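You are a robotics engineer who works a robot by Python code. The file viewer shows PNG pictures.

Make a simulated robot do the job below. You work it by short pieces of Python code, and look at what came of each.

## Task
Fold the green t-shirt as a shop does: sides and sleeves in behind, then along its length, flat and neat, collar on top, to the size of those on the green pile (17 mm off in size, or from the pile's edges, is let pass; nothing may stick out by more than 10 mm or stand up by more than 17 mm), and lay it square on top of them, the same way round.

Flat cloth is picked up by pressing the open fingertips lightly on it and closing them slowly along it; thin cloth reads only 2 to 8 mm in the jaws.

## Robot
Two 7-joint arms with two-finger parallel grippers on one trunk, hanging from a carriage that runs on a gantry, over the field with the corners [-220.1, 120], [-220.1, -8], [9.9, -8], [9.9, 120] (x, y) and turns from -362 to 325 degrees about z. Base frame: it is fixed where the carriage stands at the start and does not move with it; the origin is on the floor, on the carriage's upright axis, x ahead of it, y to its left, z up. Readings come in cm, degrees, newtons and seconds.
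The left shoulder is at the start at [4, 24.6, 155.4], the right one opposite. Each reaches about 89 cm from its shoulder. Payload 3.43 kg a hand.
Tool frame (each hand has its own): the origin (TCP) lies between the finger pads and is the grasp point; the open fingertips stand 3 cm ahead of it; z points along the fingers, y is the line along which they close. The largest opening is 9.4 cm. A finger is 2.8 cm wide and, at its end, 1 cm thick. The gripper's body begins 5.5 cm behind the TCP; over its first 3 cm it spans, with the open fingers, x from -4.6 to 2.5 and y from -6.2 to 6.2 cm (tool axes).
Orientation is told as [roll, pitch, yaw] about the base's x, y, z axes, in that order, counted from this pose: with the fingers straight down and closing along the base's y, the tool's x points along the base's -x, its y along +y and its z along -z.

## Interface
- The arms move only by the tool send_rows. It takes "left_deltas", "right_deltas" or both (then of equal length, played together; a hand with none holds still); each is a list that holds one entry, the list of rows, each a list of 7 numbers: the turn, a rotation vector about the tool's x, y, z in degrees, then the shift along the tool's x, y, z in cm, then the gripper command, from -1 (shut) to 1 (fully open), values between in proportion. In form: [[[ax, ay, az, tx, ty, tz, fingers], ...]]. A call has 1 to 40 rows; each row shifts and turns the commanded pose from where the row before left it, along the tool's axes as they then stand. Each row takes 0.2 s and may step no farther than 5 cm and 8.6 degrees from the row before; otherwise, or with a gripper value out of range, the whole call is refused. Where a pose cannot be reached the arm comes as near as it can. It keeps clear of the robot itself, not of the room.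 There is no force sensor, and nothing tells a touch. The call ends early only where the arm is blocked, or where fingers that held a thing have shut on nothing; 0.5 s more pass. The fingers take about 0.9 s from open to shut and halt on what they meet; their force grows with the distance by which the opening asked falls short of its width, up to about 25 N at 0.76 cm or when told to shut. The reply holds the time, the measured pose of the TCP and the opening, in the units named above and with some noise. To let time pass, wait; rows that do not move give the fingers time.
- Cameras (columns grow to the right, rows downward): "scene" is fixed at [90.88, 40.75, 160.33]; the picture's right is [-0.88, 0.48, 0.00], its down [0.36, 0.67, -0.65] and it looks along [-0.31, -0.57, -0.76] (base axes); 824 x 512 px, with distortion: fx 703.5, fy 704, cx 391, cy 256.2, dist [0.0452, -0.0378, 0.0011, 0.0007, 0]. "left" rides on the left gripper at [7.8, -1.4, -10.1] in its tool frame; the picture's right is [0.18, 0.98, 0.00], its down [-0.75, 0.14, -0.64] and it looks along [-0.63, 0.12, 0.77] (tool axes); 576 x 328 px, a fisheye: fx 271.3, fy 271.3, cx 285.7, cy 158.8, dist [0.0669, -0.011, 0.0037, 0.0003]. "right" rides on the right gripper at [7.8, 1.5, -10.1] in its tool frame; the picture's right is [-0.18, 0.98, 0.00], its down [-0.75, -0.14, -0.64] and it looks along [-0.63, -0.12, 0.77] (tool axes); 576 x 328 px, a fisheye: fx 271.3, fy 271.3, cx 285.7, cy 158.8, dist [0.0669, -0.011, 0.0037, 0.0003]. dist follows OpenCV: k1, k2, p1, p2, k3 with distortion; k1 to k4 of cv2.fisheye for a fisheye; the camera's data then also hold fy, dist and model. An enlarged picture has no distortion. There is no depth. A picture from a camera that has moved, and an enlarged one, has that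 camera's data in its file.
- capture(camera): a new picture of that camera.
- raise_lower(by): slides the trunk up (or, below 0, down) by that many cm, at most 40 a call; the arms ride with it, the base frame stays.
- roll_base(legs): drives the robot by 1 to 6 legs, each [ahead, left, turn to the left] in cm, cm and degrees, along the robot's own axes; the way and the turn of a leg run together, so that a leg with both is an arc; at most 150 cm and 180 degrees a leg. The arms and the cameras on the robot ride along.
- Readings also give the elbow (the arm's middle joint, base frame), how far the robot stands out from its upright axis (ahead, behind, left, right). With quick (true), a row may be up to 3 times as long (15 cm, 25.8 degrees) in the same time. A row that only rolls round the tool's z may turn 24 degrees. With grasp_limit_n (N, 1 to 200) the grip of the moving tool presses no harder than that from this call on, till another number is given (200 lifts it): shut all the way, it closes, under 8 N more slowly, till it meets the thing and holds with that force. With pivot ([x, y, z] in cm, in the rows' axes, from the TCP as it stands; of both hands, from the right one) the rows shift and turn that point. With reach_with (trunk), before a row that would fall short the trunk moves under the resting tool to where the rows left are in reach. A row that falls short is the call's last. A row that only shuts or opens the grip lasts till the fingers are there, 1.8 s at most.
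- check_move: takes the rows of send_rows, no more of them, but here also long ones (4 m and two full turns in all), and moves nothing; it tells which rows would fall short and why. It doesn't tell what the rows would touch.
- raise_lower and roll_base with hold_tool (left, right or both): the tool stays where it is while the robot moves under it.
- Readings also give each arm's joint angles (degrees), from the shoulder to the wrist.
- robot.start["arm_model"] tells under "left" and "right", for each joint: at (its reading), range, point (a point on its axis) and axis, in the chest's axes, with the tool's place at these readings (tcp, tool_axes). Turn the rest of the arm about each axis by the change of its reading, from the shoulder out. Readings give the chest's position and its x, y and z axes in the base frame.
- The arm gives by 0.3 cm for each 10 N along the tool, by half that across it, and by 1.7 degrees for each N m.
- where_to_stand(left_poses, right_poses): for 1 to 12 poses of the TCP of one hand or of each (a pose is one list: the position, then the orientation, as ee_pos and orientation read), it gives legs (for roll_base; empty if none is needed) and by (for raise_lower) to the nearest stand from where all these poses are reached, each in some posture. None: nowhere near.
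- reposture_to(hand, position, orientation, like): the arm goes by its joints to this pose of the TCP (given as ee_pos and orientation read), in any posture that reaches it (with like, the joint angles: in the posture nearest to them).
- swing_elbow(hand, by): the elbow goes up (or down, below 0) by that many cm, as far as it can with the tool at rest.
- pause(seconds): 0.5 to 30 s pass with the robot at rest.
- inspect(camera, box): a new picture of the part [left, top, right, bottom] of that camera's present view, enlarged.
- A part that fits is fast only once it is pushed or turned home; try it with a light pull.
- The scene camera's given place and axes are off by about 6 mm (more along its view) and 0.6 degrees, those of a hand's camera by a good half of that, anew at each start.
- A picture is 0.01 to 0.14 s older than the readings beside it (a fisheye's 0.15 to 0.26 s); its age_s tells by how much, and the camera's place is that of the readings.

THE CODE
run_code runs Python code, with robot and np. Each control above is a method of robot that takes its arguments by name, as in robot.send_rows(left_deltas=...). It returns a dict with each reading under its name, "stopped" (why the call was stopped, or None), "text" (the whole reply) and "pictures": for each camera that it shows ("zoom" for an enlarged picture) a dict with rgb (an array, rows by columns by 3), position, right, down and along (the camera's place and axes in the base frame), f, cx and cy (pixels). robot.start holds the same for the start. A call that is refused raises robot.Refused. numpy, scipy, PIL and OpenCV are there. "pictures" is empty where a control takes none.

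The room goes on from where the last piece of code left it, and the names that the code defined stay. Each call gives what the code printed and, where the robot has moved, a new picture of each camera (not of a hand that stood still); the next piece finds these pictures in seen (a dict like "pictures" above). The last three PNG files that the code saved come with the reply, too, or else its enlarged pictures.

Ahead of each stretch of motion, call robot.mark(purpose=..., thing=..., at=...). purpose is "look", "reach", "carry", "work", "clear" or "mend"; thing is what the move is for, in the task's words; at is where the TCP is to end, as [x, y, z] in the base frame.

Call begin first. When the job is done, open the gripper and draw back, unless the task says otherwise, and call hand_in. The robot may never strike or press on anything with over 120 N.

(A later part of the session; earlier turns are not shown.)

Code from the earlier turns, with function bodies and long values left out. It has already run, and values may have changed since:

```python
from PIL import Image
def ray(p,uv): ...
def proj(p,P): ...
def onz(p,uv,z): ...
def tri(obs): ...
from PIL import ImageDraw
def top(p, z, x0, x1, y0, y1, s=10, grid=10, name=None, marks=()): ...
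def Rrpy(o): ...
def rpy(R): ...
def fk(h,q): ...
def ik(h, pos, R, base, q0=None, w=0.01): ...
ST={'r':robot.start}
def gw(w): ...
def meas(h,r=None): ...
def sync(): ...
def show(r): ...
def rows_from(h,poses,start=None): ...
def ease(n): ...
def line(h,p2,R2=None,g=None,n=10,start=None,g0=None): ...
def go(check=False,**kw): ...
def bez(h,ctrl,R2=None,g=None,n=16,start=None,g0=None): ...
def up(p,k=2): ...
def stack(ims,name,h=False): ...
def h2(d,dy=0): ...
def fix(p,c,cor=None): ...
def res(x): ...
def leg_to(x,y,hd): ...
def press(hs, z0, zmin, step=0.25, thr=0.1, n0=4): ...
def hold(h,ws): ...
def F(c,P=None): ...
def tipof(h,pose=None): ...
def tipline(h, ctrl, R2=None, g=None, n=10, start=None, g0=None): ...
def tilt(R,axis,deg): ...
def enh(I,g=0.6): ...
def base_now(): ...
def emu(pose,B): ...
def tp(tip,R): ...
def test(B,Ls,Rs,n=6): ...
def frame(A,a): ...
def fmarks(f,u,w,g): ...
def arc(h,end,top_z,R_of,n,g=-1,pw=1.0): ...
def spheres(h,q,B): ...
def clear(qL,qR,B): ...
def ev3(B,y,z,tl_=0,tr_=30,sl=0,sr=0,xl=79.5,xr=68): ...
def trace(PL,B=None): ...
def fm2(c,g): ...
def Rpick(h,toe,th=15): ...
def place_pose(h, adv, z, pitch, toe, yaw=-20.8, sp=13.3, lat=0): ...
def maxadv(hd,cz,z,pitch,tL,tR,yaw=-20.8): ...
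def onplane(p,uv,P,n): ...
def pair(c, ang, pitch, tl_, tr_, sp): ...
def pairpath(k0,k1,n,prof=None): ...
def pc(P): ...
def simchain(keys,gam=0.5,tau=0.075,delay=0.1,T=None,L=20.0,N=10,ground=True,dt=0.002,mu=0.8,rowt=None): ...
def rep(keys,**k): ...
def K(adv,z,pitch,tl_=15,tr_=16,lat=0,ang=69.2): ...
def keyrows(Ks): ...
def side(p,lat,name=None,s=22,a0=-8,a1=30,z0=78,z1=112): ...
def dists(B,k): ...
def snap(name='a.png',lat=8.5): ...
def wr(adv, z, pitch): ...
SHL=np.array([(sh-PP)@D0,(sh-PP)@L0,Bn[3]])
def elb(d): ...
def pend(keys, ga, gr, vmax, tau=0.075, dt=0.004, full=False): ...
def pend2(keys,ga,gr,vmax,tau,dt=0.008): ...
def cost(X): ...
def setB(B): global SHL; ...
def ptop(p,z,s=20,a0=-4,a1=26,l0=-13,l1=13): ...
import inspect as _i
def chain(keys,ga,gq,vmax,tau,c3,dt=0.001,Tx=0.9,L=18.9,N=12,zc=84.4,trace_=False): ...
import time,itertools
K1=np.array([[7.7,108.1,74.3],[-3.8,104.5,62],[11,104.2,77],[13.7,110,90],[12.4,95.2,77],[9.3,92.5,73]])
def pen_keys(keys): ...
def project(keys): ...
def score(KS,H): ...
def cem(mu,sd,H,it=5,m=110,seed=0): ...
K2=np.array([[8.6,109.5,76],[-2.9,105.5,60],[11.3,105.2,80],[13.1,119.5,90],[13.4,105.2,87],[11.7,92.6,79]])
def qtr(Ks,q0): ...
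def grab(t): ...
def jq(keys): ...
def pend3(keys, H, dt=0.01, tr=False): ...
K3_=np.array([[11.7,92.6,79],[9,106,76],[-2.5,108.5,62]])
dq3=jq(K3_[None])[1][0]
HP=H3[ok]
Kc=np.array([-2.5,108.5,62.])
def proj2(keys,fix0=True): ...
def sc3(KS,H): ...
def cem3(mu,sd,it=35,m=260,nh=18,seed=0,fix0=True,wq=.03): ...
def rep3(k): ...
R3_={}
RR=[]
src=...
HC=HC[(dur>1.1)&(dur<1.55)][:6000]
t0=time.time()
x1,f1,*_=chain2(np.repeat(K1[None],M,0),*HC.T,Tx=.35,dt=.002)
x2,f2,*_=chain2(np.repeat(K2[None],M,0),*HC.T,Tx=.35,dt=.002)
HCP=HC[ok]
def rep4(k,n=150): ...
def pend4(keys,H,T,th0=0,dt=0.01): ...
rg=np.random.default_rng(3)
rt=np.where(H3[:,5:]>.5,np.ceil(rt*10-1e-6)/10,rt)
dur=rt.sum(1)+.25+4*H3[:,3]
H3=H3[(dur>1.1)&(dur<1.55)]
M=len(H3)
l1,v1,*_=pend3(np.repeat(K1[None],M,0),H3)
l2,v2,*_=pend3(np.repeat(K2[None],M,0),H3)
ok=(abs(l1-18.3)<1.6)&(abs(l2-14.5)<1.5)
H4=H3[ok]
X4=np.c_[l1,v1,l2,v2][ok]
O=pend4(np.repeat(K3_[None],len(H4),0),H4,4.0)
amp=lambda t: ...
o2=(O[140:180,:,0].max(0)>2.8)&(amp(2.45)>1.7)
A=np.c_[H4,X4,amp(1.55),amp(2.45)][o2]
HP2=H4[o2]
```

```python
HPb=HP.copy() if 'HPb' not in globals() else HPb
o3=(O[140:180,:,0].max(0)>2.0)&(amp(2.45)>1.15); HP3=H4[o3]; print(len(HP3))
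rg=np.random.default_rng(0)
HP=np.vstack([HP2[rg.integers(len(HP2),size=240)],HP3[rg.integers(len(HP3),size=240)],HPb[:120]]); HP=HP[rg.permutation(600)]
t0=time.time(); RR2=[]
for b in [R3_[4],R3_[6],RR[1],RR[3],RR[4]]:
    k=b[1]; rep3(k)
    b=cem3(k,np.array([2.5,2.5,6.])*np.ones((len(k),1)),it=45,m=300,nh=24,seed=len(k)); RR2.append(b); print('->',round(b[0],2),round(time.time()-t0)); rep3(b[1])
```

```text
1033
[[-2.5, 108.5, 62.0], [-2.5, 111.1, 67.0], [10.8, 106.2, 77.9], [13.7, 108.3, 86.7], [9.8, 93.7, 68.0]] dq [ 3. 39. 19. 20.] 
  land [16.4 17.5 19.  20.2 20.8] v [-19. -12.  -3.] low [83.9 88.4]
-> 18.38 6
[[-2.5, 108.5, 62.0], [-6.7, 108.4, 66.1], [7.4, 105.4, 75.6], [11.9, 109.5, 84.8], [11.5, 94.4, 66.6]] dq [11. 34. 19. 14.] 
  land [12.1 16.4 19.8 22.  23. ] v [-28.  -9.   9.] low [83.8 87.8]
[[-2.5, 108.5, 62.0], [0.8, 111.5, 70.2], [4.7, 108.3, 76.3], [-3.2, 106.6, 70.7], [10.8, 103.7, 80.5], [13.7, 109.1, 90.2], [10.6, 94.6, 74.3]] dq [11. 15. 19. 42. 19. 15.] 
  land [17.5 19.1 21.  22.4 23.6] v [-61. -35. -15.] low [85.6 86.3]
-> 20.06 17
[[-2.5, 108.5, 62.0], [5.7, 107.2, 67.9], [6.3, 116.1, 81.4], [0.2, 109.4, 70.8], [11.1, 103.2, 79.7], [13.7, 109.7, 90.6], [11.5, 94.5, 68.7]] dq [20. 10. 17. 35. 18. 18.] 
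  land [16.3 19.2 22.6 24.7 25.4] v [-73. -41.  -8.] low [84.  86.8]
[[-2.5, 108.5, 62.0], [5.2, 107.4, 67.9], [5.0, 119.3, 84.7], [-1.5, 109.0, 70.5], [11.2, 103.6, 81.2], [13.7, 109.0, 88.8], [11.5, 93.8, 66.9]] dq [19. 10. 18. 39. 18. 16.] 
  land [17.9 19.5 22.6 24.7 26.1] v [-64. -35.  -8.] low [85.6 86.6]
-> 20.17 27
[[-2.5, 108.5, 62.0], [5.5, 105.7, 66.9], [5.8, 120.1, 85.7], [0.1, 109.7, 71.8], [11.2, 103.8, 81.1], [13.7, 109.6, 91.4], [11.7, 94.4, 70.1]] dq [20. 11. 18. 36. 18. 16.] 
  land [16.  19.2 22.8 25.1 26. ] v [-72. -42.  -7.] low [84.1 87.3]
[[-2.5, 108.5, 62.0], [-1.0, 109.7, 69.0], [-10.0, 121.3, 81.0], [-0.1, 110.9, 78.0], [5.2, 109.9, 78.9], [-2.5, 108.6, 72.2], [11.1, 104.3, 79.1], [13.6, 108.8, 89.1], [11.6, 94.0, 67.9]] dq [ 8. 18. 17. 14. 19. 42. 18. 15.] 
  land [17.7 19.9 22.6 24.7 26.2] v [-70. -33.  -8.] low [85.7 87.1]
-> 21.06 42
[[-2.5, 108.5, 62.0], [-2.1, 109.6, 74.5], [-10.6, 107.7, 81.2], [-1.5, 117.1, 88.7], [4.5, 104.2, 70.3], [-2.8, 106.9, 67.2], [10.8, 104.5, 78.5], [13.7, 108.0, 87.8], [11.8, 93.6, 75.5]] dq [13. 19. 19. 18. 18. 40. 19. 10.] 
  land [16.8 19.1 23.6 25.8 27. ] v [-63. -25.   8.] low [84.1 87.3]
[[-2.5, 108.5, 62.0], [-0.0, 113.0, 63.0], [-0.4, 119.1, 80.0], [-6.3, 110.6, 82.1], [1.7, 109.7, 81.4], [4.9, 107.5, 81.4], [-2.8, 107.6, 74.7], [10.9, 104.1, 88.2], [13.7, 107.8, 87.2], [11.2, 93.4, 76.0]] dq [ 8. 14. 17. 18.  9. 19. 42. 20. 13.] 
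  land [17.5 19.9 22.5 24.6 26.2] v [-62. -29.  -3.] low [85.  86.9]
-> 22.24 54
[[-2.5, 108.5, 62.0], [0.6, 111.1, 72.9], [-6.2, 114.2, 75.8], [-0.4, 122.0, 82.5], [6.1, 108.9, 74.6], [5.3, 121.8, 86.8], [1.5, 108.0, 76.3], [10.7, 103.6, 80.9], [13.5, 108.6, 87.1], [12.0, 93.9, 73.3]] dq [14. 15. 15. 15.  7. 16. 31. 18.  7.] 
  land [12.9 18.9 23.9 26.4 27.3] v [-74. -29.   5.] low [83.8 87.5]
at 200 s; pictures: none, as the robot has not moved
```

```python
rg=np.random.default_rng(8); M=14000
HC=np.c_[rg.uniform(.1,1.5,M),rg.uniform(0,0.05,M),rg.uniform(75,140,M),rg.uniform(.04,.12,M),rg.uniform(10,35,M),rg.random(M)<.5,rg.uniform(.82,1.1,M)]
rt=np.maximum(.2,dq3[None]/HC[:,2:3]); rt=np.where(HC[:,5:6]>.5,np.ceil(rt*10-1e-6)/10,rt); dur=rt.sum(1)+.25+4*HC[:,3]
HC=HC[(dur>1.1)&(dur<1.55)][:5000]; M=len(HC); t0=time.time()
x1,f1,*_=chain2(np.repeat(K1[None],M,0),*HC.T,Tx=.35,dt=.002); x2,f2,*_=chain2(np.repeat(K2[None],M,0),*HC.T,Tx=.35,dt=.002)
ok=(abs(f1[:,0]-18.3)<1.6)&(abs(f2[:,0]-14.6)<1.5); print(M,ok.sum(),time.time()-t0)
A=np.c_[HC,f1[:,:2],f2[:,:2]][ok]
for q in (0,1):
    a=A[A[:,5]==q]; print(q,len(a)); print(np.percentile(a,[3,50,97],axis=0).round(3))
HCPb=HCP; HCP=HC[ok]
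for nm,b in [('R6',R3_[6]),('RR1',RR[1]),('RR3',RR[3]),('RR4',RR[4])]+[('n%d'%i,b) for i,b in enumerate(RR2)]: print(nm,end=''); rep4(b[1])
```

```text
5000 504 29.79071617126465
0 332
[[  0.196   0.008  82.684   0.045  10.696   0.      0.834  16.809 -37.993  13.299 -35.762]
 [  0.988   0.035  92.43    0.096  22.015   0.      0.977  18.388  -8.547  14.776 -20.013]
 [  1.46    0.048 123.138   0.119  33.594   0.      1.093  19.824   3.881  15.968  19.936]]
1 172
[[  0.225   0.011 104.131   0.056  10.897   1.      0.894  17.358 -29.392  13.358 -45.674]
 [  1.047   0.037 116.809   0.107  22.472   1.      1.043  19.035  -6.393  14.437 -26.256]
 [  1.467   0.049 137.893   0.119  33.813   1.      1.098  19.819   5.09   15.974  -4.899]]
R6  chain [18.1 18.6 19.9 21.6 22.8] v [-18.  -2.   7.]
RR1  chain [18.4 19.2 20.9 24.3 25.4] v [-25.  -1.  11.]
RR3  chain [18.3 19.2 20.9 23.6 25. ] v [-19.   3.  17.]
RR4  chain [17.9 18.9 20.5 23.2 25. ] v [-16.   8.  23.]
n0  chain [14.9 15.6 17.3 20.6 21.9] v [ 7. 20. 29.]
n1  chain [18.1 19.3 21.2 24.3 25.3] v [-33.  -3.  14.]
n2  chain [18.1 19.3 21.2 24.5 25.5] v [-38.  -2.  13.]
n3  chain [16.5 18.3 20.4 24.3 26.4] v [-9. 17. 37.]
n4  chain [17.  18.1 20.5 25.6 26.3] v [-29.  22.  35.]
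at 200 s; pictures: none, as the robot has not moved
```

```python
K4_=np.array([Kc,[5.3,106.8,67.5],[5.4,119.6,85],[-.8,109.4,71],[11.2,103.9,81],[13.65,109.3,90],[11.6,94.8,71]])
rep3(K4_); rep4(K4_); print([v.round(1) for v in pen_keys(K4_[None])])
toes=[(19,12),(19,12),(19,12),(19,12),(21,9),(22,7),(22,8)]
KK=[K(*k,*t,lat=.1) for k,t in zip(K4_,toes)]
q0={h:ST['r'][h+'_joint angles'] for h in ('left','right')}
Q=qtr(KK,q0); print(np.diff(Q,axis=0).round(0)); print([dists(base_now(),k) for k in KK])
PL=keyrows(KK[1:]); trace(PL)
for h in PL: print(np.array(rows_from(h,PL[h])).round(1))
r=robot.check_move(left_deltas=[rows_from('left',PL['left'])],right_deltas=[rows_from('right',PL['right'])]); print(r['text'])
```

```text
[[-2.5, 108.5, 62.0], [5.3, 106.8, 67.5], [5.4, 119.6, 85.0], [-0.8, 109.4, 71.0], [11.2, 103.9, 81.0], [13.6, 109.3, 90.0], [11.6, 94.8, 71.0]] dq [19. 11. 18. 38. 17. 15.] 
  land [16.8 19.2 22.3 24.5 25.4] v [-73. -42. -13.] low [84.  87.1]
  chain [18.5 19.2 20.9 24.  25.2] v [-32.  -6.   6.]
[array([[58.6, 64.2, 63.8, 58.7, 68.2, 70.1, 69.8]]), array([[ 7.9, 12. , 11.3, 13.3,  5.5, 13.7]]), array([[73.7, 55. , 44.3, 62.5, 25.3,  9.7, 24.3]])]
[[  6.   0.  -1. -19.   1.  18.  -2.  -7. -11.  -2. -20.  11.   4.  -6.]
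 [  7.   3.  -6.   1.   6.   8.  -3.   4.   3.   2.   3.  11.  -6.  -4.]
 [-14.   0.   1.  17.  -1. -17.   2.   1.   9.  -2.  18. -11.  -4.   6.]
 [ 10.  -2.  -1. -37.   0.  37.   0. -16. -21.  -3. -38.  20.   7.  -7.]
 [ 10.  -3.  -1. -16.   2.  15.   0.  -2.  -8.   1. -16.   7.   3.  -1.]
 [ -9.   1.   4.   3.  -7. -12.   3.  -4.   1.  -2.   3. -13.   4.   3.]]
[[58.6, 57.3], [64.1, 63.7], [63.8, 63.1], [58.6, 57.3], [68.0, 67.8], [69.9, 69.7], [69.6, 69.4]]
[(8.8, 0), (9.9, 0), (9.3, 0), (9.7, 0), (9.6, 0), (7.6, 0)]
{'left': array([ 70., -10., -29.,  27.,  -3., -23., -56.]), 'right': array([  89.,    8., -112.,   28.,   -8.,    3.,   22.])}
[[ -5.2  -0.    1.8   2.5   1.9   7.3  -1. ]
 [-16.5  -0.    5.7  -1.5  11.   -4.4  -1. ]
 [ 13.2   0.   -4.6  -1.7 -10.   -4.9  -1. ]
 [ -9.4  -2.    3.4   4.4  -1.8  12.5  -1. ]
 [ -8.4  -1.    3.3   0.6   5.3   1.5  -1. ]
 [ 17.6   0.   -7.1  -0.7 -13.6  -1.8  -1. ]]
[[  5.4  -0.   -1.1   1.6  -1.9   7.5  -1. ]
 [ 17.1  -0.   -3.6  -1.  -11.   -4.6  -1. ]
 [-13.7  -0.    2.9  -1.1  10.   -5.1  -1. ]
 [  9.8   3.   -1.8   2.6   1.8  12.9  -1. ]
 [  8.9   2.   -1.3   0.1  -5.3   1.6  -1. ]
 [-18.8  -1.    2.5  -0.2  13.5  -1.9  -1. ]]
every row is in reach
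at 201 s; pictures: scene
```

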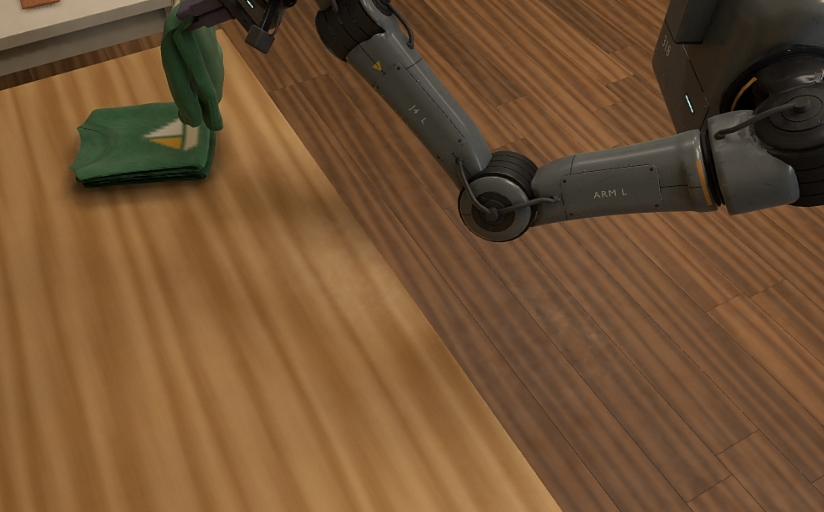

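```python
K4_[1,0]=5.0;K4_[2,0]=5.2; K4_[-1,1]=94.6
KK=[K(*k,*t,lat=.1) for k,t in zip(K4_,toes)]
t_a=robot.pause(seconds=.5)['time']; print(t_a)
robot.mark(purpose='carry',thing='green t-shirt onto the green pile',at=[float(v) for v in pair(*KK[-1])['right'][0].round(1)])
r=go(**keyrows(KK[1:]),quick=True)
snap()
```

```text
201.0
t 204.2 stopped None chest [9.93, -7.69, 110.17] base [9.56, -7.82, -29.8]
  left [86.39, -50.84, 95.51] [72.3, -7.0, -131.5] w 0.75 q [70.7, -9.9, -30.2, 25.3, -2.6, -22.5, -55.9]
  right [80.88, -64.17, 95.51] [-71.3, -2.4, 77.1] w 0.66 q [88.7, 9.6, -109.3, 29.4, -8.0, 1.5, 19.1]
  err left [-0.04 -0.08  0.  ]
  err right [-0.21  0.13 -0.06]
at 204 s; pictures: scene, right, left, a.png, b.png
```

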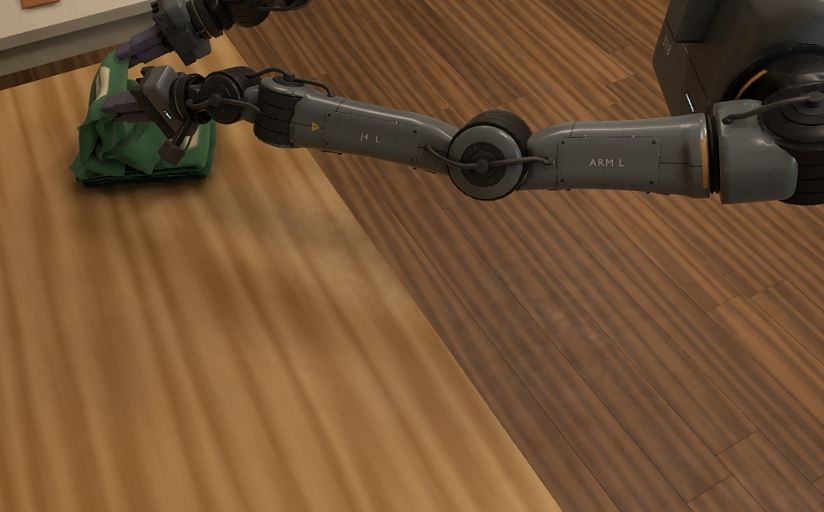

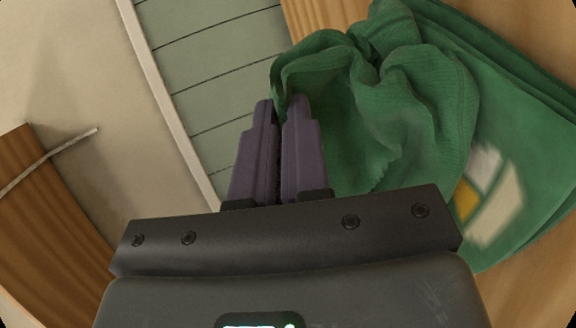

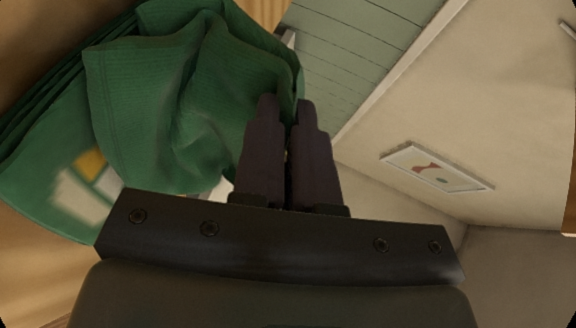

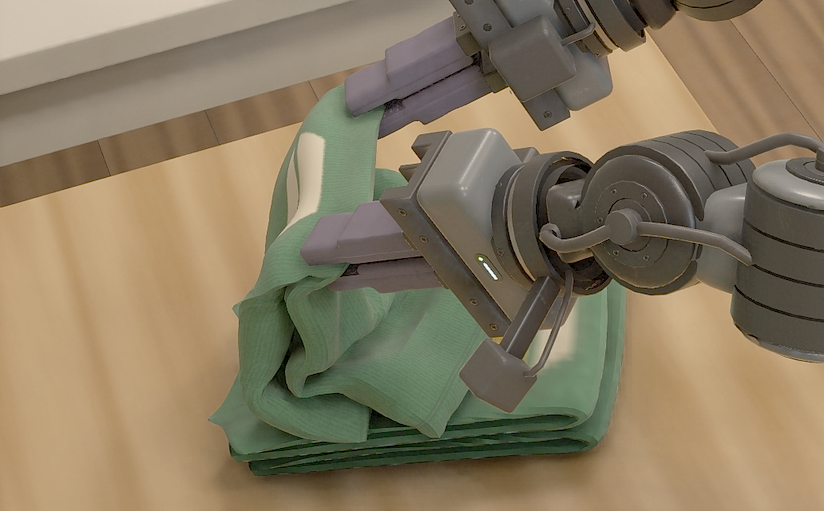

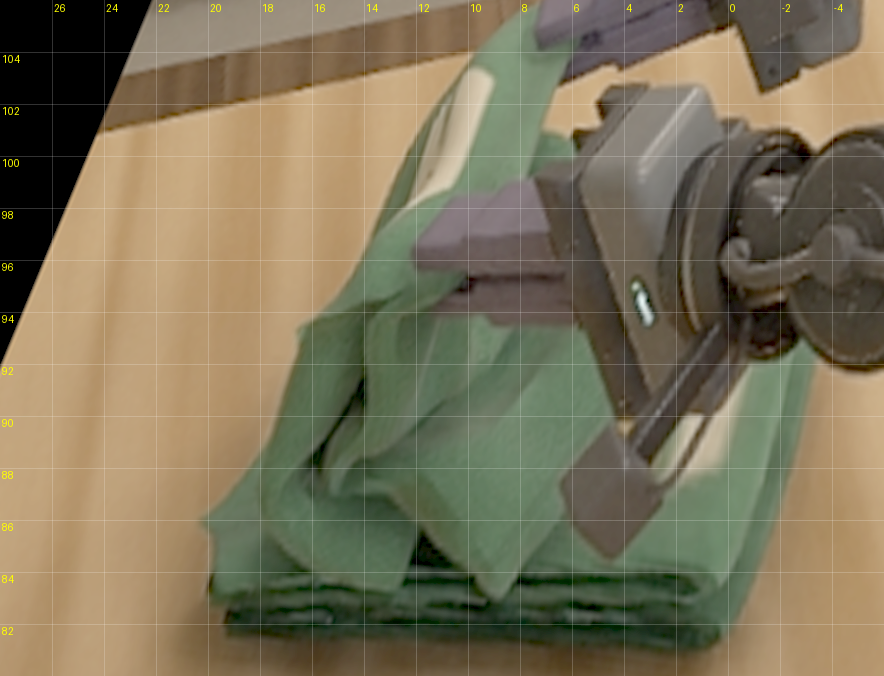

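```python
def seqdq(keys,toes,q0):
    Ks=[K(*k,*t,lat=.1) for k,t in zip(keys,toes)]; Q=qtr(Ks,q0); D=np.diff(Q,axis=0)
    _,st,_=pen_keys(np.array(keys)[None]); return dict(keys=np.array(keys,float),D=D,st=st[0],dp=abs(np.diff(np.array(keys)[:,2])))
qa={'left':[71.1,-6.6,-30.5,49.3,-0.7,-42.7,-57.4],'right':[102.8,21.2,-106.7,49.5,-13.6,-0.8,20.3]}
qb={'left':[68.2,-10.9,-35.4,22.1,5.6,-12.2,-56.5],'right':[83.1,8.4,-111.9,25.3,5.9,1.0,19.2]}
S1=seqdq(K1,[(19,12),(19,12),(21,9),(22,7),(22,7),(19,12)],qa); S2=seqdq(K2,[(19,12),(19,12),(21,9),(22,7),(22,7),(21,9)],qa)
SL=seqdq(K3_,[(21,9),(19,12),(19,12)],qb); S3=seqdq(K4_,toes,q0)
for S in (S1,S2,SL,S3): print(abs(S['D']).reshape(-1,2,7).max(1).round(0),S['st'].round(1))
def rtimes(S,G):
    # G: v_sh,v_el,v_wr,v_cart,quant,acc
    a=abs(S['D']).reshape(-1,2,7).max(1); sh=a[:,:3].max(1);el=a[:,3];wr=a[:,4:].max(1)
    rt=np.max([np.full((len(G),len(a)),.2),sh/G[:,0:1],el/G[:,1:2],wr/G[:,2:3],S['st']/G[:,3:4],np.sqrt(4*a.max(1)/G[:,5:6])],0)
    return np.where(G[:,4:5]==1,np.ceil(rt*10-1e-6)/10,np.where(G[:,4:5]==2,np.ceil(rt*5-1e-6)/5,rt))
def pend5(keys,rt,H,dt=0.01,T=None,tr=False):
    # H: ga,gq,tau1,tau2,Le
    ga,gq,t1,t2,Le=H.T; M=len(H); keys=np.broadcast_to(keys,(M,)+keys.shape[-2:]); p=np.radians(keys[...,2]); tk=np.c_[np.zeros(M),np.cumsum(rt,1)]
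    piv=np.stack([keys[...,0]+1.6*np.sin(p),keys[...,1]-1.2-1.5*np.cos(p)],-1); dp=np.diff(piv,axis=1)
    a=piv[:,0].copy();b=a.copy();th=np.zeros(M);om=np.zeros(M);land=np.full(M,np.nan);vl=np.zeros(M);low=np.full(M,99.);Lt=16.9;out=[]
    for t in np.arange(0,T or tk.max()+.5,dt):
        U=piv[:,0]+np.einsum('mr,mrj->mj',np.clip((t-tk[:,:-1])/rt,0,1),dp)
        da=(U-a)/t1[:,None];db=(a-b)/t2[:,None];acc=(da-db)/t2[:,None];a=a+da*dt;b=b+db*dt
        s,c=np.sin(th),np.cos(th); vn=db[:,0]*c+db[:,1]*s+Le*om
        om+=dt*(-((981+acc[:,1])*s+acc[:,0]*c)/Le-(ga+gq*abs(vn))*vn/Le);th+=dt*om
        x=b[:,0]+Lt*np.sin(th);z=b[:,1]-Lt*np.cos(th);fr=np.isnan(land);hit=fr&(z<84.1)&(x>-1);land[hit]=x[hit];vl[hit]=(db[:,0]+Lt*np.cos(th)*om)[hit]
        m=fr&(x>-3)&(x<17); low[m]=np.minimum(low[m],z[m])
        if tr: out.append(np.c_[np.full(M,t),b,x,z,~fr])
    land[np.isnan(land)]=0
    return land,vl,low,np.array(out)
rg=np.random.default_rng(4); M=400000; fam=rg.integers(5,size=M); lu=lambda a,b:np.exp(rg.uniform(np.log(a),np.log(b),M)); BIG=np.full(M,1e5)
v=lu(45,170); G=np.c_[np.where(fam==0,v,np.where(fam==1,lu(20,120),BIG)),np.where(fam<=1,v,BIG),np.where(fam==0,v,np.where(fam==1,v*rg.uniform(1,2,M),BIG)),np.where(fam==2,lu(18,60),BIG),rg.integers(3,size=M),np.where(fam==3,lu(200,2000),BIG)]
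G[fam==4,:3]=v[fam==4,None]; G[fam==4,3]=lu(18,60)[fam==4]
dl=rtimes(SL,G).sum(1); d3=rtimes(S3,G).sum(1); ok=(dl<1.1)&(d3>1.75)&(d3<2.9)&(3.1-d3>1.3-dl-.25); G=G[ok];fam=fam[ok]; print(np.bincount(fam))
G=G[:60000];fam=fam[:60000]; M=len(G); t1=rg.uniform(.03,.17,M)
H=np.c_[rg.uniform(.1,2,M),rg.uniform(0,.045,M),t1,rg.uniform(.025,np.minimum(.22-t1,t1)+.001),rg.uniform(10.6,13.2,M)]
LL=[pend5(S['keys'],rtimes(S,G),H)[:2] for S in (S1,S2,S3)]
ok=(abs(LL[0][0]-18.3)<1.6)&(abs(LL[1][0]-14.5)<1.5)&(abs(LL[2][0]-10.9)<1.7); print(ok.sum(),np.bincount(fam[ok],minlength=5))
A=np.c_[fam,np.minimum(G,9999),H,LL[0][0],LL[0][1],LL[1][0],LL[1][1],LL[2][0],LL[2][1],rtimes(SL,G).sum(1),rtimes(S3,G).sum(1)][ok]
np.set_printoptions(linewidth=220)
for f in range(5):
  for q in range(3):
    a=A[(A[:,0]==f)&(A[:,5]==q)]
    if len(a): print(f,q,len(a),'of',((fam==f)&(G[:,4]==q)).sum()); print(np.percentile(a[:,1:],[5,50,95],axis=0).round(2))
```

```text
[[14. 16.  2. 30. 15. 26.  9.]
 [15. 23.  3. 43. 22. 41.  9.]
 [ 9.  9.  3. 17. 12. 18.  2.]
 [ 8.  0.  2.  1.  5.  2.  2.]
 [10. 10.  1. 19.  4. 14.  1.]] [11.7 14.6  5.8 14.2  3.9]
[[14. 15.  5. 30. 20. 30. 10.]
 [15. 21.  4. 39. 29. 44. 10.]
 [18.  8.  1. 18.  2. 10.  1.]
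 [13.  1.  2.  3.  8.  6.  1.]
 [ 8.  1.  2.  1.  2.  3.  1.]] [11.7 13.9 13.9 14.2 12.3]
[[17. 12.  3. 25. 14. 27.  3.]
 [15. 15.  7. 29. 23. 33. 10.]] [13.8 11.7]
[[ 7. 10.  2. 19. 11. 17.  6.]
 [ 7.  3.  6.  3. 11.  8.  4.]
 [13.  8.  2. 17. 11. 16.  6.]
 [16. 21.  3. 38. 20. 37.  7.]
 [10.  8.  1. 16.  7. 15.  1.]
 [ 9.  1.  4.  3. 13. 11.  3.]] [ 7.6 12.  11.2 13.3  5.5 13.9]
[14766 23504 36984 29846 31900]
307 [ 40  63  71  32 101]
0 0 39 of 1773
[[  56.31   56.31   56.31 9999.      0.   9999.      0.17    0.      0.04    0.03   10.71   16.97   -1.35   15.28  -34.74   11.58   18.      0.96    1.84]
 [  59.49   59.49   59.49 9999.      0.   9999.      0.73    0.01    0.11    0.04   11.84   18.45    6.02   15.83  -23.82   12.3    31.27    1.01    1.93]
 [  62.66   62.66   62.66 9999.      0.   9999.      1.24    0.03    0.16    0.07   13.1    19.86   10.74   15.97  -15.55   12.54   48.12    1.07    2.03]]
0 2 1 of 3037
[[  87.19   87.19   87.19 9999.      2.   9999.      0.85    0.01    0.16    0.05   10.65   17.36    5.52   15.87  -19.78   11.91   15.21    0.8     1.8 ]
 [  87.19   87.19   87.19 9999.      2.   9999.      0.85    0.01    0.16    0.05   10.65   17.36    5.52   15.87  -19.78   11.91   15.21    0.8     1.8 ]
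 [  87.19   87.19   87.19 9999.      2.   9999.      0.85    0.01    0.16    0.05   10.65   17.36    5.52   15.87  -19.78   11.91   15.21    0.8     1.8 ]]
1 0 29 of 3684
[[  40.56   57.99   65.91 9999.      0.   9999.      0.18    0.      0.03    0.03   10.78   16.73    8.46   14.27  -25.13    9.92    8.21    0.84    1.8 ]
 [  46.62   60.2    84.87 9999.      0.   9999.      0.82    0.02    0.05    0.03   12.1    17.52   12.11   15.74   -9.48   11.74   21.26    0.91    1.92]
 [  97.63   64.34  116.33 9999.      0.   9999.      1.79    0.04    0.14    0.06   12.97   19.08   16.24   15.95   14.15   12.51   42.4     0.94    1.98]]
1 1 33 of 3383
[[  45.37   63.82   73.84 9999.      1.   9999.      0.15    0.      0.03    0.03   11.3    16.75    7.07   14.35  -16.71    9.9    10.05    0.9     1.9 ]
 [  67.86   67.27  102.86 9999.      1.   9999.      0.8     0.02    0.05    0.04   12.11   17.32   11.51   15.26   16.01   11.38   16.45    0.9     1.9 ]
 [ 106.97   71.29  133.67 9999.      1.   9999.      1.7     0.04    0.12    0.06   12.64   18.99   15.64   15.92   25.66   12.58   34.81    0.9     1.9 ]]
1 2 1 of 3211
[[  52.77   80.83  114.99 9999.      2.   9999.      0.12    0.02    0.07    0.04   11.76   16.91   33.75   13.61  -29.67   12.21   20.51    0.8     2.  ]
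 [  52.77   80.83  114.99 9999.      2.   9999.      0.12    0.02    0.07    0.04   11.76   16.91   33.75   13.61  -29.67   12.21   20.51    0.8     2.  ]
 [  52.77   80.83  114.99 9999.      2.   9999.      0.12    0.02    0.07    0.04   11.76   16.91   33.75   13.61  -29.67   12.21   20.51    0.8     2.  ]]
2 0 37 of 4630
[[9999.   9999.   9999.     24.76    0.   9999.      0.13    0.      0.04    0.03   10.77   16.76    8.43   13.71   18.44   10.46  -19.92    0.93    2.32]
 [9999.   9999.   9999.     26.08    0.   9999.      0.39    0.01    0.08    0.04   11.87   17.12   21.36   15.1    29.66   11.58   -1.58    0.98    2.43]
 [9999.   9999.   9999.     27.41    0.   9999.      0.76    0.02    0.16    0.1    12.94   18.49   51.3    15.88   54.58   12.52    5.33    1.03    2.56]]
2 1 23 of 4544
[[9999.   9999.   9999.     27.85    1.   9999.      0.17    0.      0.04    0.03   10.81   16.75  -27.75   13.17   10.55    9.6   -21.63    1.      2.4 ]
 [9999.   9999.   9999.     28.57    1.   9999.      0.48    0.01    0.09    0.05   11.6    17.22  -14.13   13.71   23.94   11.48   -1.4     1.      2.4 ]
 [9999.   9999.   9999.     29.01    1.   9999.      1.14    0.01    0.16    0.09   12.6    18.42    0.45   15.26   47.61   12.44   10.64    1.      2.5 ]]
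2 2 11 of 7014
[[9999.   9999.   9999.     33.61    2.   9999.      0.15    0.      0.07    0.03   10.68   16.71  -14.5    15.27  -69.9    10.71  -46.32    0.8     2.2 ]
 [9999.   9999.   9999.     34.05    2.   9999.      1.16    0.01    0.15    0.05   10.81   16.92   -7.7    15.83   -9.63   11.38  -11.51    1.      2.4 ]
 [9999.   9999.   9999.     35.92    2.   9999.      1.8     0.02    0.17    0.08   11.27   17.87   31.66   15.95    1.48   12.3     4.83    1.      2.4 ]]
3 1 1 of 4499
[[9999.   9999.   9999.   9999.      1.    685.21    0.13    0.01    0.03    0.03   12.22   19.68   12.07   15.68  -38.05   12.34   27.01    0.9     2.3 ]
 [9999.   9999.   9999.   9999.      1.    685.21    0.13    0.01    0.03    0.03   12.22   19.68   12.07   15.68  -38.05   12.34   27.01    0.9     2.3 ]
 [9999.   9999.   9999.   9999.      1.    685.21    0.13    0.01    0.03    0.03   12.22   19.68   12.07   15.68  -38.05   12.34   27.01    0.9     2.3 ]]
3 2 31 of 4750
[[9999.   9999.   9999.   9999.      2.    958.72    0.16    0.      0.04    0.03   10.71   16.82   15.36   13.07  -37.16    9.8    29.47    0.8     2.4 ]
 [9999.   9999.   9999.   9999.      2.   1013.7     0.55    0.01    0.06    0.04   11.36   17.22   23.27   13.49  -17.13   11.66   35.03    0.8     2.4 ]
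 [9999.   9999.   9999.   9999.      2.   1068.01    1.53    0.04    0.12    0.08   11.98   17.77   41.03   13.97   -7.69   12.51   40.14    0.8     2.4 ]]
4 0 79 of 5131
[[  59.84   59.84   59.84   25.26    0.   9999.      0.15    0.      0.03    0.03   10.63   16.76    1.33   14.16  -31.89   10.2   -14.62    0.88    1.84]
 [  68.08   68.08   68.08   44.08    0.   9999.      0.52    0.01    0.07    0.04   11.57   17.6    13.45   15.33  -12.53   11.66   19.84    0.96    2.01]
 [ 131.84  131.84  131.84   56.91    0.   9999.      1.46    0.03    0.14    0.07   12.93   19.18   37.72   15.96   51.63   12.51   44.76    1.02    2.51]]
4 1 18 of 4139
[[  76.4    76.4    76.4    27.96    1.   9999.      0.13    0.01    0.05    0.03   11.1    16.76  -19.48   13.04    0.29   10.76  -25.43    0.9     2.27]
 [  88.48   88.48   88.48   28.34    1.   9999.      0.5     0.01    0.08    0.05   12.17   17.11   -7.85   14.18   15.64   12.21   -9.65    1.      2.4 ]
 [ 152.43  152.43  152.43   33.29    1.   9999.      0.99    0.02    0.15    0.08   13.03   17.78   23.23   15.78   28.93   12.58   17.17    1.      2.51]]
4 2 4 of 4699
[[ 105.84  105.84  105.84   33.68    2.   9999.      0.73    0.      0.09    0.03   10.79   16.71  -12.87   15.89  -13.63   10.82  -17.91    0.83    2.4 ]
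 [ 120.09  120.09  120.09   34.26    2.   9999.      1.18    0.01    0.13    0.06   11.02   16.82   -8.15   15.93   -6.14   11.35   -6.1     1.      2.4 ]
 [ 163.19  163.19  163.19   34.53    2.   9999.      1.69    0.01    0.16    0.09   11.4    17.2    -0.04   15.96    0.42   11.67    2.07    1.      2.4 ]]
at 204 s; pictures: none, as the robot has not moved
```

```python
HQ=H[ok]; rg=np.random.default_rng(0); t1=rg.uniform(.04,.15,300)
HB=np.c_[rg.uniform(.3,1.6,300),rg.uniform(.005,.035,300),t1,rg.uniform(.025,np.minimum(.22-t1,t1)),rg.uniform(10.8,13,300)]
HR=np.vstack([HQ,HB]); HR=HR[rg.permutation(len(HR))]
dg=np.linspace(45,70.3,400); qg=elb(dg); print(np.interp([20,22,25,33,44,55,66,77],qg[::-1],dg[::-1]).round(2))
def tokeys(Y):   # Y[...,0]=elbow angle, z, pitch
    d=np.interp(Y[...,0],qg[::-1],dg[::-1]); p=np.radians(Y[...,2]); t=np.radians(19)
    wy=6.5+22*np.sin(t)-SHL[1]; wz=Y[...,1]+22*np.cos(t)*np.cos(p)-SHL[2]
    return np.stack([SHL[0]+np.sqrt(d**2-wy**2-wz**2)+22*np.cos(t)*np.sin(p),Y[...,1],Y[...,2]],-1)
QMIN=float(elb(np.array([70.15]))[0]); print(QMIN)
def projY(Y,dqm=10.8,stm=4.85):
    Y=Y.copy(); Y[...,0]=np.clip(Y[...,0],QMIN,85); Y[...,1]=np.clip(Y[...,1],94,118); Y[...,2]=np.clip(Y[...,2],55,95)
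    for j in range(1,Y.shape[1]):
        Y[:,j,0]=np.clip(Y[:,j,0],Y[:,j-1,0]-dqm,Y[:,j-1,0]+dqm); Y[:,j,2]=np.clip(Y[:,j,2],Y[:,j-1,2]-8,Y[:,j-1,2]+8); Y[:,j,1]=np.clip(Y[:,j,1],Y[:,j-1,1]-stm-.3,Y[:,j-1,1]+stm+.3)
        for it in range(2):
            k=tokeys(Y[:,j-1:j+1]); _,st,_=pen_keys(k); _,dq,_=jq(k); f=np.minimum(1,np.minimum(stm/np.maximum(st[:,0],1e-6),(dqm+.01)/np.maximum(dq[:,0],1e-6))); Y[:,j]=Y[:,j-1]+(Y[:,j]-Y[:,j-1])*f[:,None]
    return Y
def sc5(KS,H):
    m=len(KS); land,vl,low,_=pend5(np.repeat(KS,len(H),0),np.full((m*len(H),KS.shape[1]-1),.2),np.tile(H,(m,1)),dt=.0125)
    return (np.minimum(land,24)-1.0*np.maximum(86.2-low,0)-.03*np.maximum(vl-10,0)).reshape(m,-1)
def cem5(mu,sd,it=60,m=300,nh=14,seed=0,**kw):
    rg=np.random.default_rng(seed); H=HR[rg.choice(len(HR),nh,replace=False)]; best=None
    for i in range(it):
        Y=projY(mu+sd*rg.standard_normal((m,)+mu.shape),**kw); Y[1]=projY(mu[None],**kw)[0]
        if best is not None: Y[0]=best[1]
        s=sc5(tokeys(Y),H); v=.5*s.mean(1)+.5*np.sort(s,1)[:,:3].mean(1)-.004*abs(np.diff(Y[...,1:],axis=1)).sum((1,2))
        o=np.argsort(-v)[:m//8]; mu=mu+1.3*(Y[o].mean(0)-mu); sd=np.maximum(.6*sd+.47*Y[o].std(0),np.array([.5,.12,.3]))
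        if best is None or v[o[0]]>best[0]: best=(v[o[0]],Y[o[0]])
    return best
def rep5(Y):
    k=tokeys(Y); land,vl,low,_=pend5(k,np.full((len(HR),len(k)-1),.2),HR)
    print(np.c_[Y[:,0],k].round(1).T,'\n  land',np.percentile(land,[2,10,50,90,98]).round(1),'v',np.percentile(vl,[10,50,90]).round(0),'low',np.percentile(low,[2,50]).round(1))
def init(n,ph,base=0):
    Y=np.zeros((n+1,3)); Y[:,2]=88; Y[:,1]=106; Y[-3:,1]=[105,101,97]; q=QMIN; Y[-3:,0]=q
    for j in range(n-2,0,-1):
        tau_=(n-2-j)*.2+.1+ph; q=max(QMIN,q-10.8*np.clip(2.5*np.cos(9*tau_)-base,-1,1)); Y[j-1,0]=q
    return Y
t0=time.time(); R5=[]
for n,ph in ((8,.2),(11,.2),(15,.2)):
    Y=init(n,ph); b=cem5(Y,np.array([3,1.,2.5])*np.ones((n+1,1)),it=60,seed=n); R5.append(b); print(n,round(b[0],2),round(time.time()-t0)); rep5(b[1])
```

```text
[70.11 69.97 69.73 68.83 67.05 64.65 61.66 58.1 ]
19.423177521841154
8 18.16 5
[[ 24.1  34.8  44.6  34.2  39.6  50.2  39.4  28.6  19.5]
 [ 13.3  11.6   9.5  11.9  11.1   8.2  11.1  12.7  13.2]
 [108.9 105.3 103.9 105.1 107.3 103.7 107.2 105.6 100.5]
 [ 91.1  94.8  94.9  89.7  91.   94.6  91.1  89.   82.8]] 
  land [17.3 17.8 19.3 21.  21.8] v [-36. -15.   5.] low [85.1 86.2]
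11 18.54 12
[[ 39.6  49.8  40.3  31.   41.1  51.9  41.1  38.6  49.4  38.7  27.9  19.5]
 [ 11.1   8.4  10.8  12.5  10.5   8.1  10.6  11.3   8.5  11.2  12.8  13.2]
 [106.5 104.6 106.4 106.9 104.4 106.2 104.5 108.1 104.4 108.4 105.6 100.5]
 [ 87.7  95.   92.7  89.5  92.   93.9  90.2  88.3  94.2  93.5  86.8  81.8]] 
  land [17.7 18.3 20.1 21.8 22.2] v [-58. -24.   6.] low [84.9 86.2]
15 19.04 22
[[ 31.   39.9  40.1  29.3  34.4  43.4  32.6  34.6  44.8  36.6  25.9  36.2  36.9  26.1  19.4  21.3]
 [ 12.5  11.   11.   12.7  11.9  10.3  12.3  12.    9.6  11.5  13.1  11.2  11.5  13.   13.4  12.7]
 [106.4 107.6 106.1 105.7 106.8 106.3 106.8 107.2 104.1 105.5 106.3 103.7 108.5 105.1 102.8  98.2]
 [ 86.9  92.   87.8  88.2  91.7  87.1  88.   90.2  94.2  89.3  88.5  94.8  94.3  86.3  85.2  80.7]] 
  land [17.7 18.4 20.3 22.2 23.4] v [-39.  -8.  12.] low [84.8 85.8]
at 204 s; pictures: none, as the robot has not moved
```

```python
def chain3(keys,rt,H,x0,dt=0.002,Tx=0.45,L=18.9,N=9,zc=84.4,tr=False):
    # H: ga,gq,t1,t2,c3,mu,gs ; x0: where the ends lie at the start
    ga,gq,t1,t2,c3,mu,gs=H.T; M=len(H); keys=np.broadcast_to(keys,(M,)+keys.shape[-2:]); tk=np.c_[np.zeros(M),np.cumsum(rt,1)]; x0=np.broadcast_to(x0,(M,))
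    h=L/N; x=np.zeros((M,N+2,2)); v=np.zeros_like(x); a=keys[:,0].copy(); b=a.copy(); p=np.radians(a[:,2])
    x[:,1]=a[:,:2]; x[:,0]=a[:,:2]-h*np.c_[np.sin(p),-np.cos(p)]; x[:,2]=a[:,:2]+h*np.array([.6,-.8])
    for j in range(3,N+2): s=(j-2)/(N-1); x[:,j]=x[:,2]+np.c_[(x0-x[:,2,0])*s**1.3,(zc-x[:,2,1])*(1-(1-s)**1.3)]
    w=np.ones(N+2);w[:2]=0;w[-1]=2; dk=np.diff(keys,axis=1); kb=(c3*981/h**4)[:,None,None]; out=[]; xs=None; pk=np.full(M,-9.); sw=np.zeros(M,bool); land=np.full(M,np.nan)
    for tt in np.arange(-0.3,tk.max()+Tx,dt):
        U=keys[:,0]+np.einsum('mr,mrj->mj',np.clip((tt-tk[:,:-1])/rt,0,1),dk)
        a+=(U-a)*dt/t1[:,None]; b+=(a-b)*dt/t2[:,None]
        y=x+0.004*v; cu=y[:,2:]-2*y[:,1:-1]+y[:,:-2]; Fb=np.zeros_like(x); Fb[:,2:]-=cu;Fb[:,1:-1]+=2*cu;Fb[:,:-2]-=cu
        tg=np.gradient(x,axis=1); tg/=np.linalg.norm(tg,axis=-1,keepdims=True); vn=v-(v*tg).sum(-1,keepdims=True)*tg
        v+=dt*(kb*Fb*w[None,:,None]-(ga[:,None,None]+(25 if tt<-.05 else 0))*v-gq[:,None,None]*np.linalg.norm(vn,axis=-1,keepdims=True)*vn); v[...,1]-=981*dt*gs[:,None]
        xn=x+dt*v; pb=np.radians(b[:,2]); xn[:,1]=b[:,:2]; xn[:,0]=b[:,:2]-h*np.c_[np.sin(pb),-np.cos(pb)]
        for it in range(3):
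            for s0 in (1,2):
                i=np.arange(s0,N+1,2); e=xn[:,i+1]-xn[:,i]; ln=np.linalg.norm(e,axis=-1,keepdims=True); c=e*(1-h/ln)/(w[i]+w[i+1])[None,:,None]
                xn[:,i]+=c*w[i][None,:,None]; xn[:,i+1]-=c*w[i+1][None,:,None]
            pen=np.maximum(zc-xn[...,1],0); pen[:,:2]=0
            xn[...,1]+=pen; dx=xn[...,0]-x[...,0]; xn[...,0]-=np.sign(dx)*np.minimum(abs(dx),mu[:,None]*pen)
        v=(xn-x)/dt; x=xn
        if tt<-.2: v*=0
        if tt>=0:
            if xs is None: xs=x[:,-1,0].copy()
            pk=np.maximum(pk,x[:,-1,0])
            if tr and int(round(tt/dt))%25==0: out.append(x.copy())
    return x,xs,pk,np.array(out)
def draw(out,i,name):
    I=Image.new('RGB',(900,700),'white'); d=ImageDraw.Draw(I)
    for a in range(-4,32,2): d.line([((a+4)*25,0),((a+4)*25,700)],fill=(230,230,230)); d.text(((a+4)*25,688),str(a),fill='black')
    for j,x in enumerate(out[:,i]):
        c=j/len(out); d.line([((p[0]+4)*25,(111-p[1])*25) for p in x],fill=(int(255*c),0,int(255*(1-c))),width=2); d.text(((x[-1,0]+4)*25,(111-x[-1,1])*25),'%d'%(j*5),fill='green')
    I.save(name)
H0=np.array([[.7,.015,.08,.05,22,1.1,1]])
for nm,zs,ps in (('slow',[94,98.8,103.6,105,100.2,95.4],[85]*6),('quick',[94,107,108,96,95],[80,88,90,82,82]),('quick2',[94,108,96,95],[80,89,82,82])):
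    Y=np.c_[np.full(len(zs),QMIN),zs,ps]; k=tokeys(Y)
    x,xs,pk,out=chain3(k,np.full((1,len(k)-1),.2),H0,1.,tr=True); print(nm,k.round(1).tolist(),jq(k[None])[1].round(0),xs.round(1),pk.round(1),x[:,-1].round(1)); draw(out,0,nm+'.png')
```

```text
slow [[12.0, 94.0, 85.0], [13.0, 98.8, 85.0], [13.5, 103.6, 85.0], [13.6, 105.0, 85.0], [13.1, 100.2, 85.0], [12.3, 95.4, 85.0]] [[4. 4. 1. 4. 4.]] [0.4] [19.7] [[17.9 84.4]]
quick [[12.2, 94.0, 80.0], [13.7, 107.0, 88.0], [13.7, 108.0, 90.0], [12.5, 96.0, 82.0], [12.4, 95.0, 82.0]] [[8. 2. 7. 1.]] [0.5] [24.5] [[21.5 84.4]]
quick2 [[12.2, 94.0, 80.0], [13.7, 108.0, 89.0], [12.5, 96.0, 82.0], [12.4, 95.0, 82.0]] [[9. 8. 1.]] [0.5] [14.9] [[14.8 84.4]]
at 204 s; pictures: slow.png, quick.png, quick2.png
```

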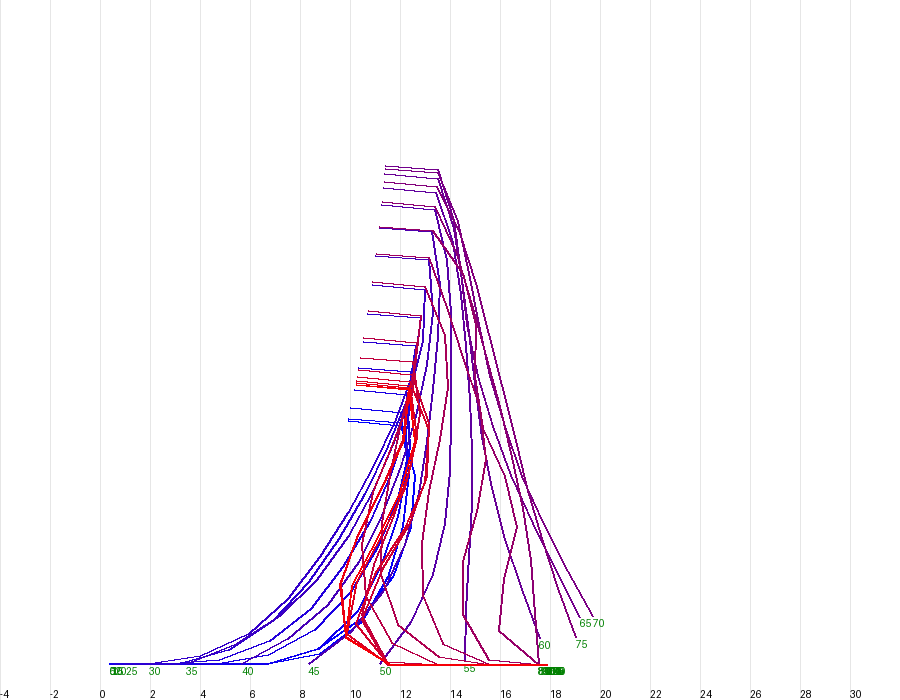

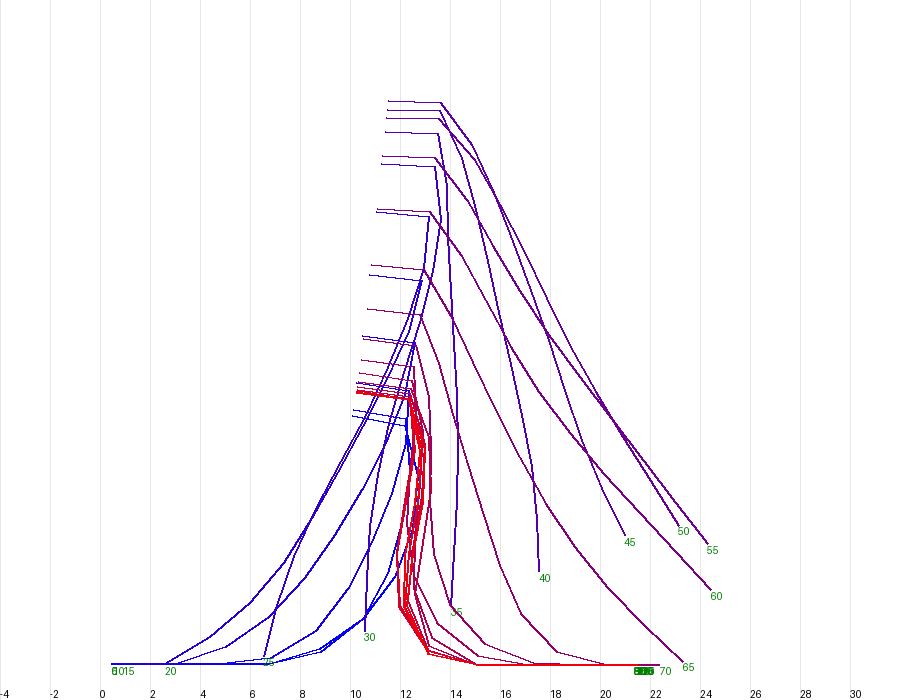

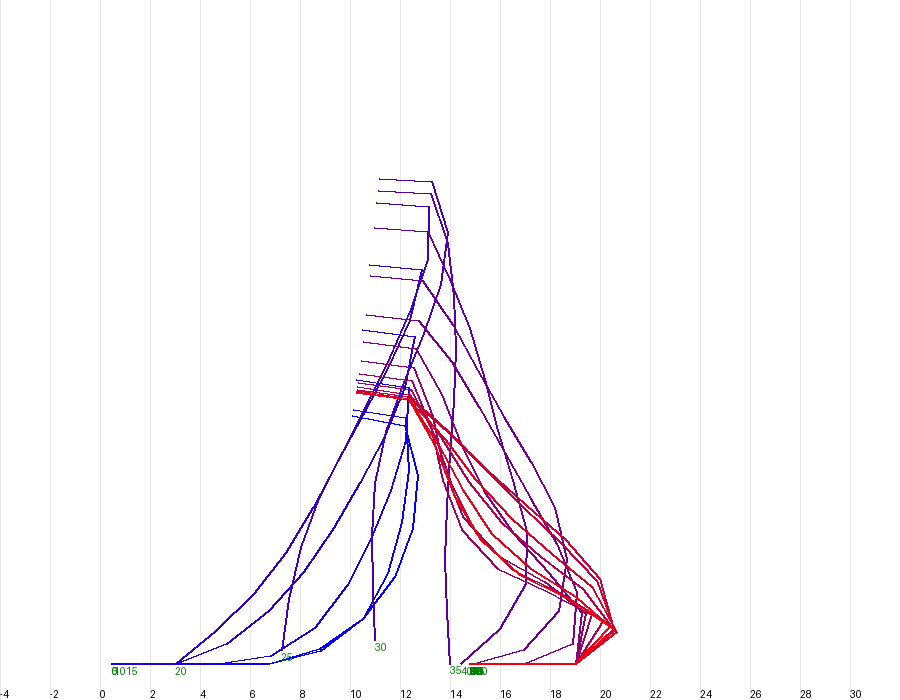

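```python
GP=A[:,1:7][(A[:,0]<=1)|((A[:,0]==4)&(A[:,4]>40))]; print(len(GP))
rg=np.random.default_rng(1); n_=200; t1=rg.uniform(.035,.15,n_)
H6=np.c_[rg.uniform(.2,1.6,n_),rg.uniform(.003,.035,n_),t1,rg.uniform(.025,np.minimum(.21-t1,t1)),rg.uniform(12,35,n_),rg.uniform(.7,1.6,n_),rg.uniform(.86,1.08,n_)]
G6=GP[rg.integers(len(GP),size=n_)].copy(); G6[:,3]=9999
def rt6(keys,G):
    p=np.radians(keys[...,2]); t=np.radians(19)
    W=np.stack([keys[...,0]-22*np.cos(t)*np.sin(p),6.5+22*np.sin(t)+0*p,keys[...,1]+22*np.cos(t)*np.cos(p)],-1)-SHL
    d=np.linalg.norm(W,axis=-1); q4=elb(d); el=np.degrees(np.arcsin(W[...,2]/d)); q6=el+q4/2+(90-keys[...,2]); q1=el-q4/2
    D=lambda q:abs(np.diff(q,axis=1))
    rt=np.max([np.full(D(q4).shape,.2),1.15*np.maximum(D(q1),D(el))/G[:,0:1],D(q4)/G[:,1:2],1.1*D(q6)/G[:,2:3]],0)
    return np.where(G[:,4:5]==1,np.ceil(rt*10-1e-6)/10,np.where(G[:,4:5]==2,np.ceil(rt*5-1e-6)/5,rt))
def ev6(KS,idx,x0):
    m=len(KS); ks=np.repeat(KS,len(idx),0); x,xs,pk,_=chain3(ks,rt6(ks,np.tile(G6[idx],(m,1))),np.tile(H6[idx],(m,1)),x0,Tx=.4)
    tip=x[:,-1,0]; return tip.reshape(m,-1),(x[...,0].max(1)-tip).reshape(m,-1),pk.reshape(m,-1)
def projY2(Y,Y0=None):
    Y=Y.copy()
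    if Y0 is not None: Y[:,0]=Y0
    Y[...,0]=np.clip(Y[...,0],QMIN,60); Y[...,1]=np.clip(Y[...,1],91.5,118); Y[...,2]=np.clip(Y[...,2],66,95)
    for j in range(1,Y.shape[1]):
        for it in range(2):
            k=tokeys(Y[:,j-1:j+1]); _,st,_=pen_keys(k); f=np.minimum(1,14.3/np.maximum(st[:,0],1e-6)); Y[:,j]=Y[:,j-1]+(Y[:,j]-Y[:,j-1])*f[:,None]
    return Y
def cem6(mu,sd,x0,Y0=None,it=8,m=70,nh=12,seed=0):
    rg=np.random.default_rng(seed); idx=np.arange(nh); best=None
    for i in range(it):
        Y=projY2(mu+sd*rg.standard_normal((m,)+mu.shape),Y0); Y[1]=projY2(mu[None],Y0)[0]
        if best is not None: Y[0]=best[1]
        tip,cu,pk=ev6(tokeys(Y),idx,x0); s=np.minimum(tip,23.5)-.4*cu; v=.5*s.mean(1)+.5*np.sort(s,1)[:,:3].mean(1)
        o=np.argsort(-v)[:m//7]; mu=Y[o].mean(0); sd=.55*sd+.5*Y[o].std(0)
        if best is None or v[o[0]]>best[0]: best=(v[o[0]],Y[o[0]])
    return best
def rep6(Y,x0):
    k=tokeys(Y); tip,cu,pk=ev6(k[None],np.arange(200),x0); print(np.c_[Y[:,0],k].round(1).T,'dq',jq(k[None])[1].round(0),'\n tip',np.percentile(tip,[2,10,50,90,98]).round(1),'curl',np.percentile(cu,[50,90]).round(1),'pk',np.percentile(pk,[10,50,90]).round(1))
t0=time.time()
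Ya=np.c_[[30,QMIN,QMIN,QMIN],[94,107,107,94],[80,88,90,82]].astype(float)
b1=cem6(Ya,np.array([4,2,4.])*np.ones((4,1)),3.); print(b1[0],time.time()-t0); rep6(b1[1],3.)
Y0=np.array([float(elb(np.array([69.8]))[0]),94.6,71]); print(tokeys(Y0))
b2=cem6(Ya,np.array([4,2,4.])*np.ones((4,1)),10.5,Y0); print(b2[0],time.time()-t0); rep6(b2[1],10.5)
```

```text
147
23.040280956213614 13.077709197998047
[[ 25.5  20.5  19.4  19.9]
 [ 11.1  13.4  13.6  12. ]
 [ 91.5 104.5 108.4  93.6]
 [ 75.9  91.2  93.4  82.5]] dq [[11.  3.  9.]] 
 tip [20.1 21.9 23.4 24.5 25.1] curl [0. 0.] pk [22.6 24.6 26. ]
[11.61391736 94.6        71.        ]
20.6300971190638 26.80932068824768
[[ 24.2  19.7  21.3  20.5]
 [ 11.6  13.5  13.6  12.3]
 [ 94.6 105.2 108.8  95. ]
 [ 71.   92.1  90.4  81.7]] dq [[21.  6.  8.]] 
 tip [15.3 17.2 20.7 21.8 22.1] curl [0.  4.2] pk [18.1 21.2 22.6]
at 204 s; pictures: none, as the robot has not moved
```

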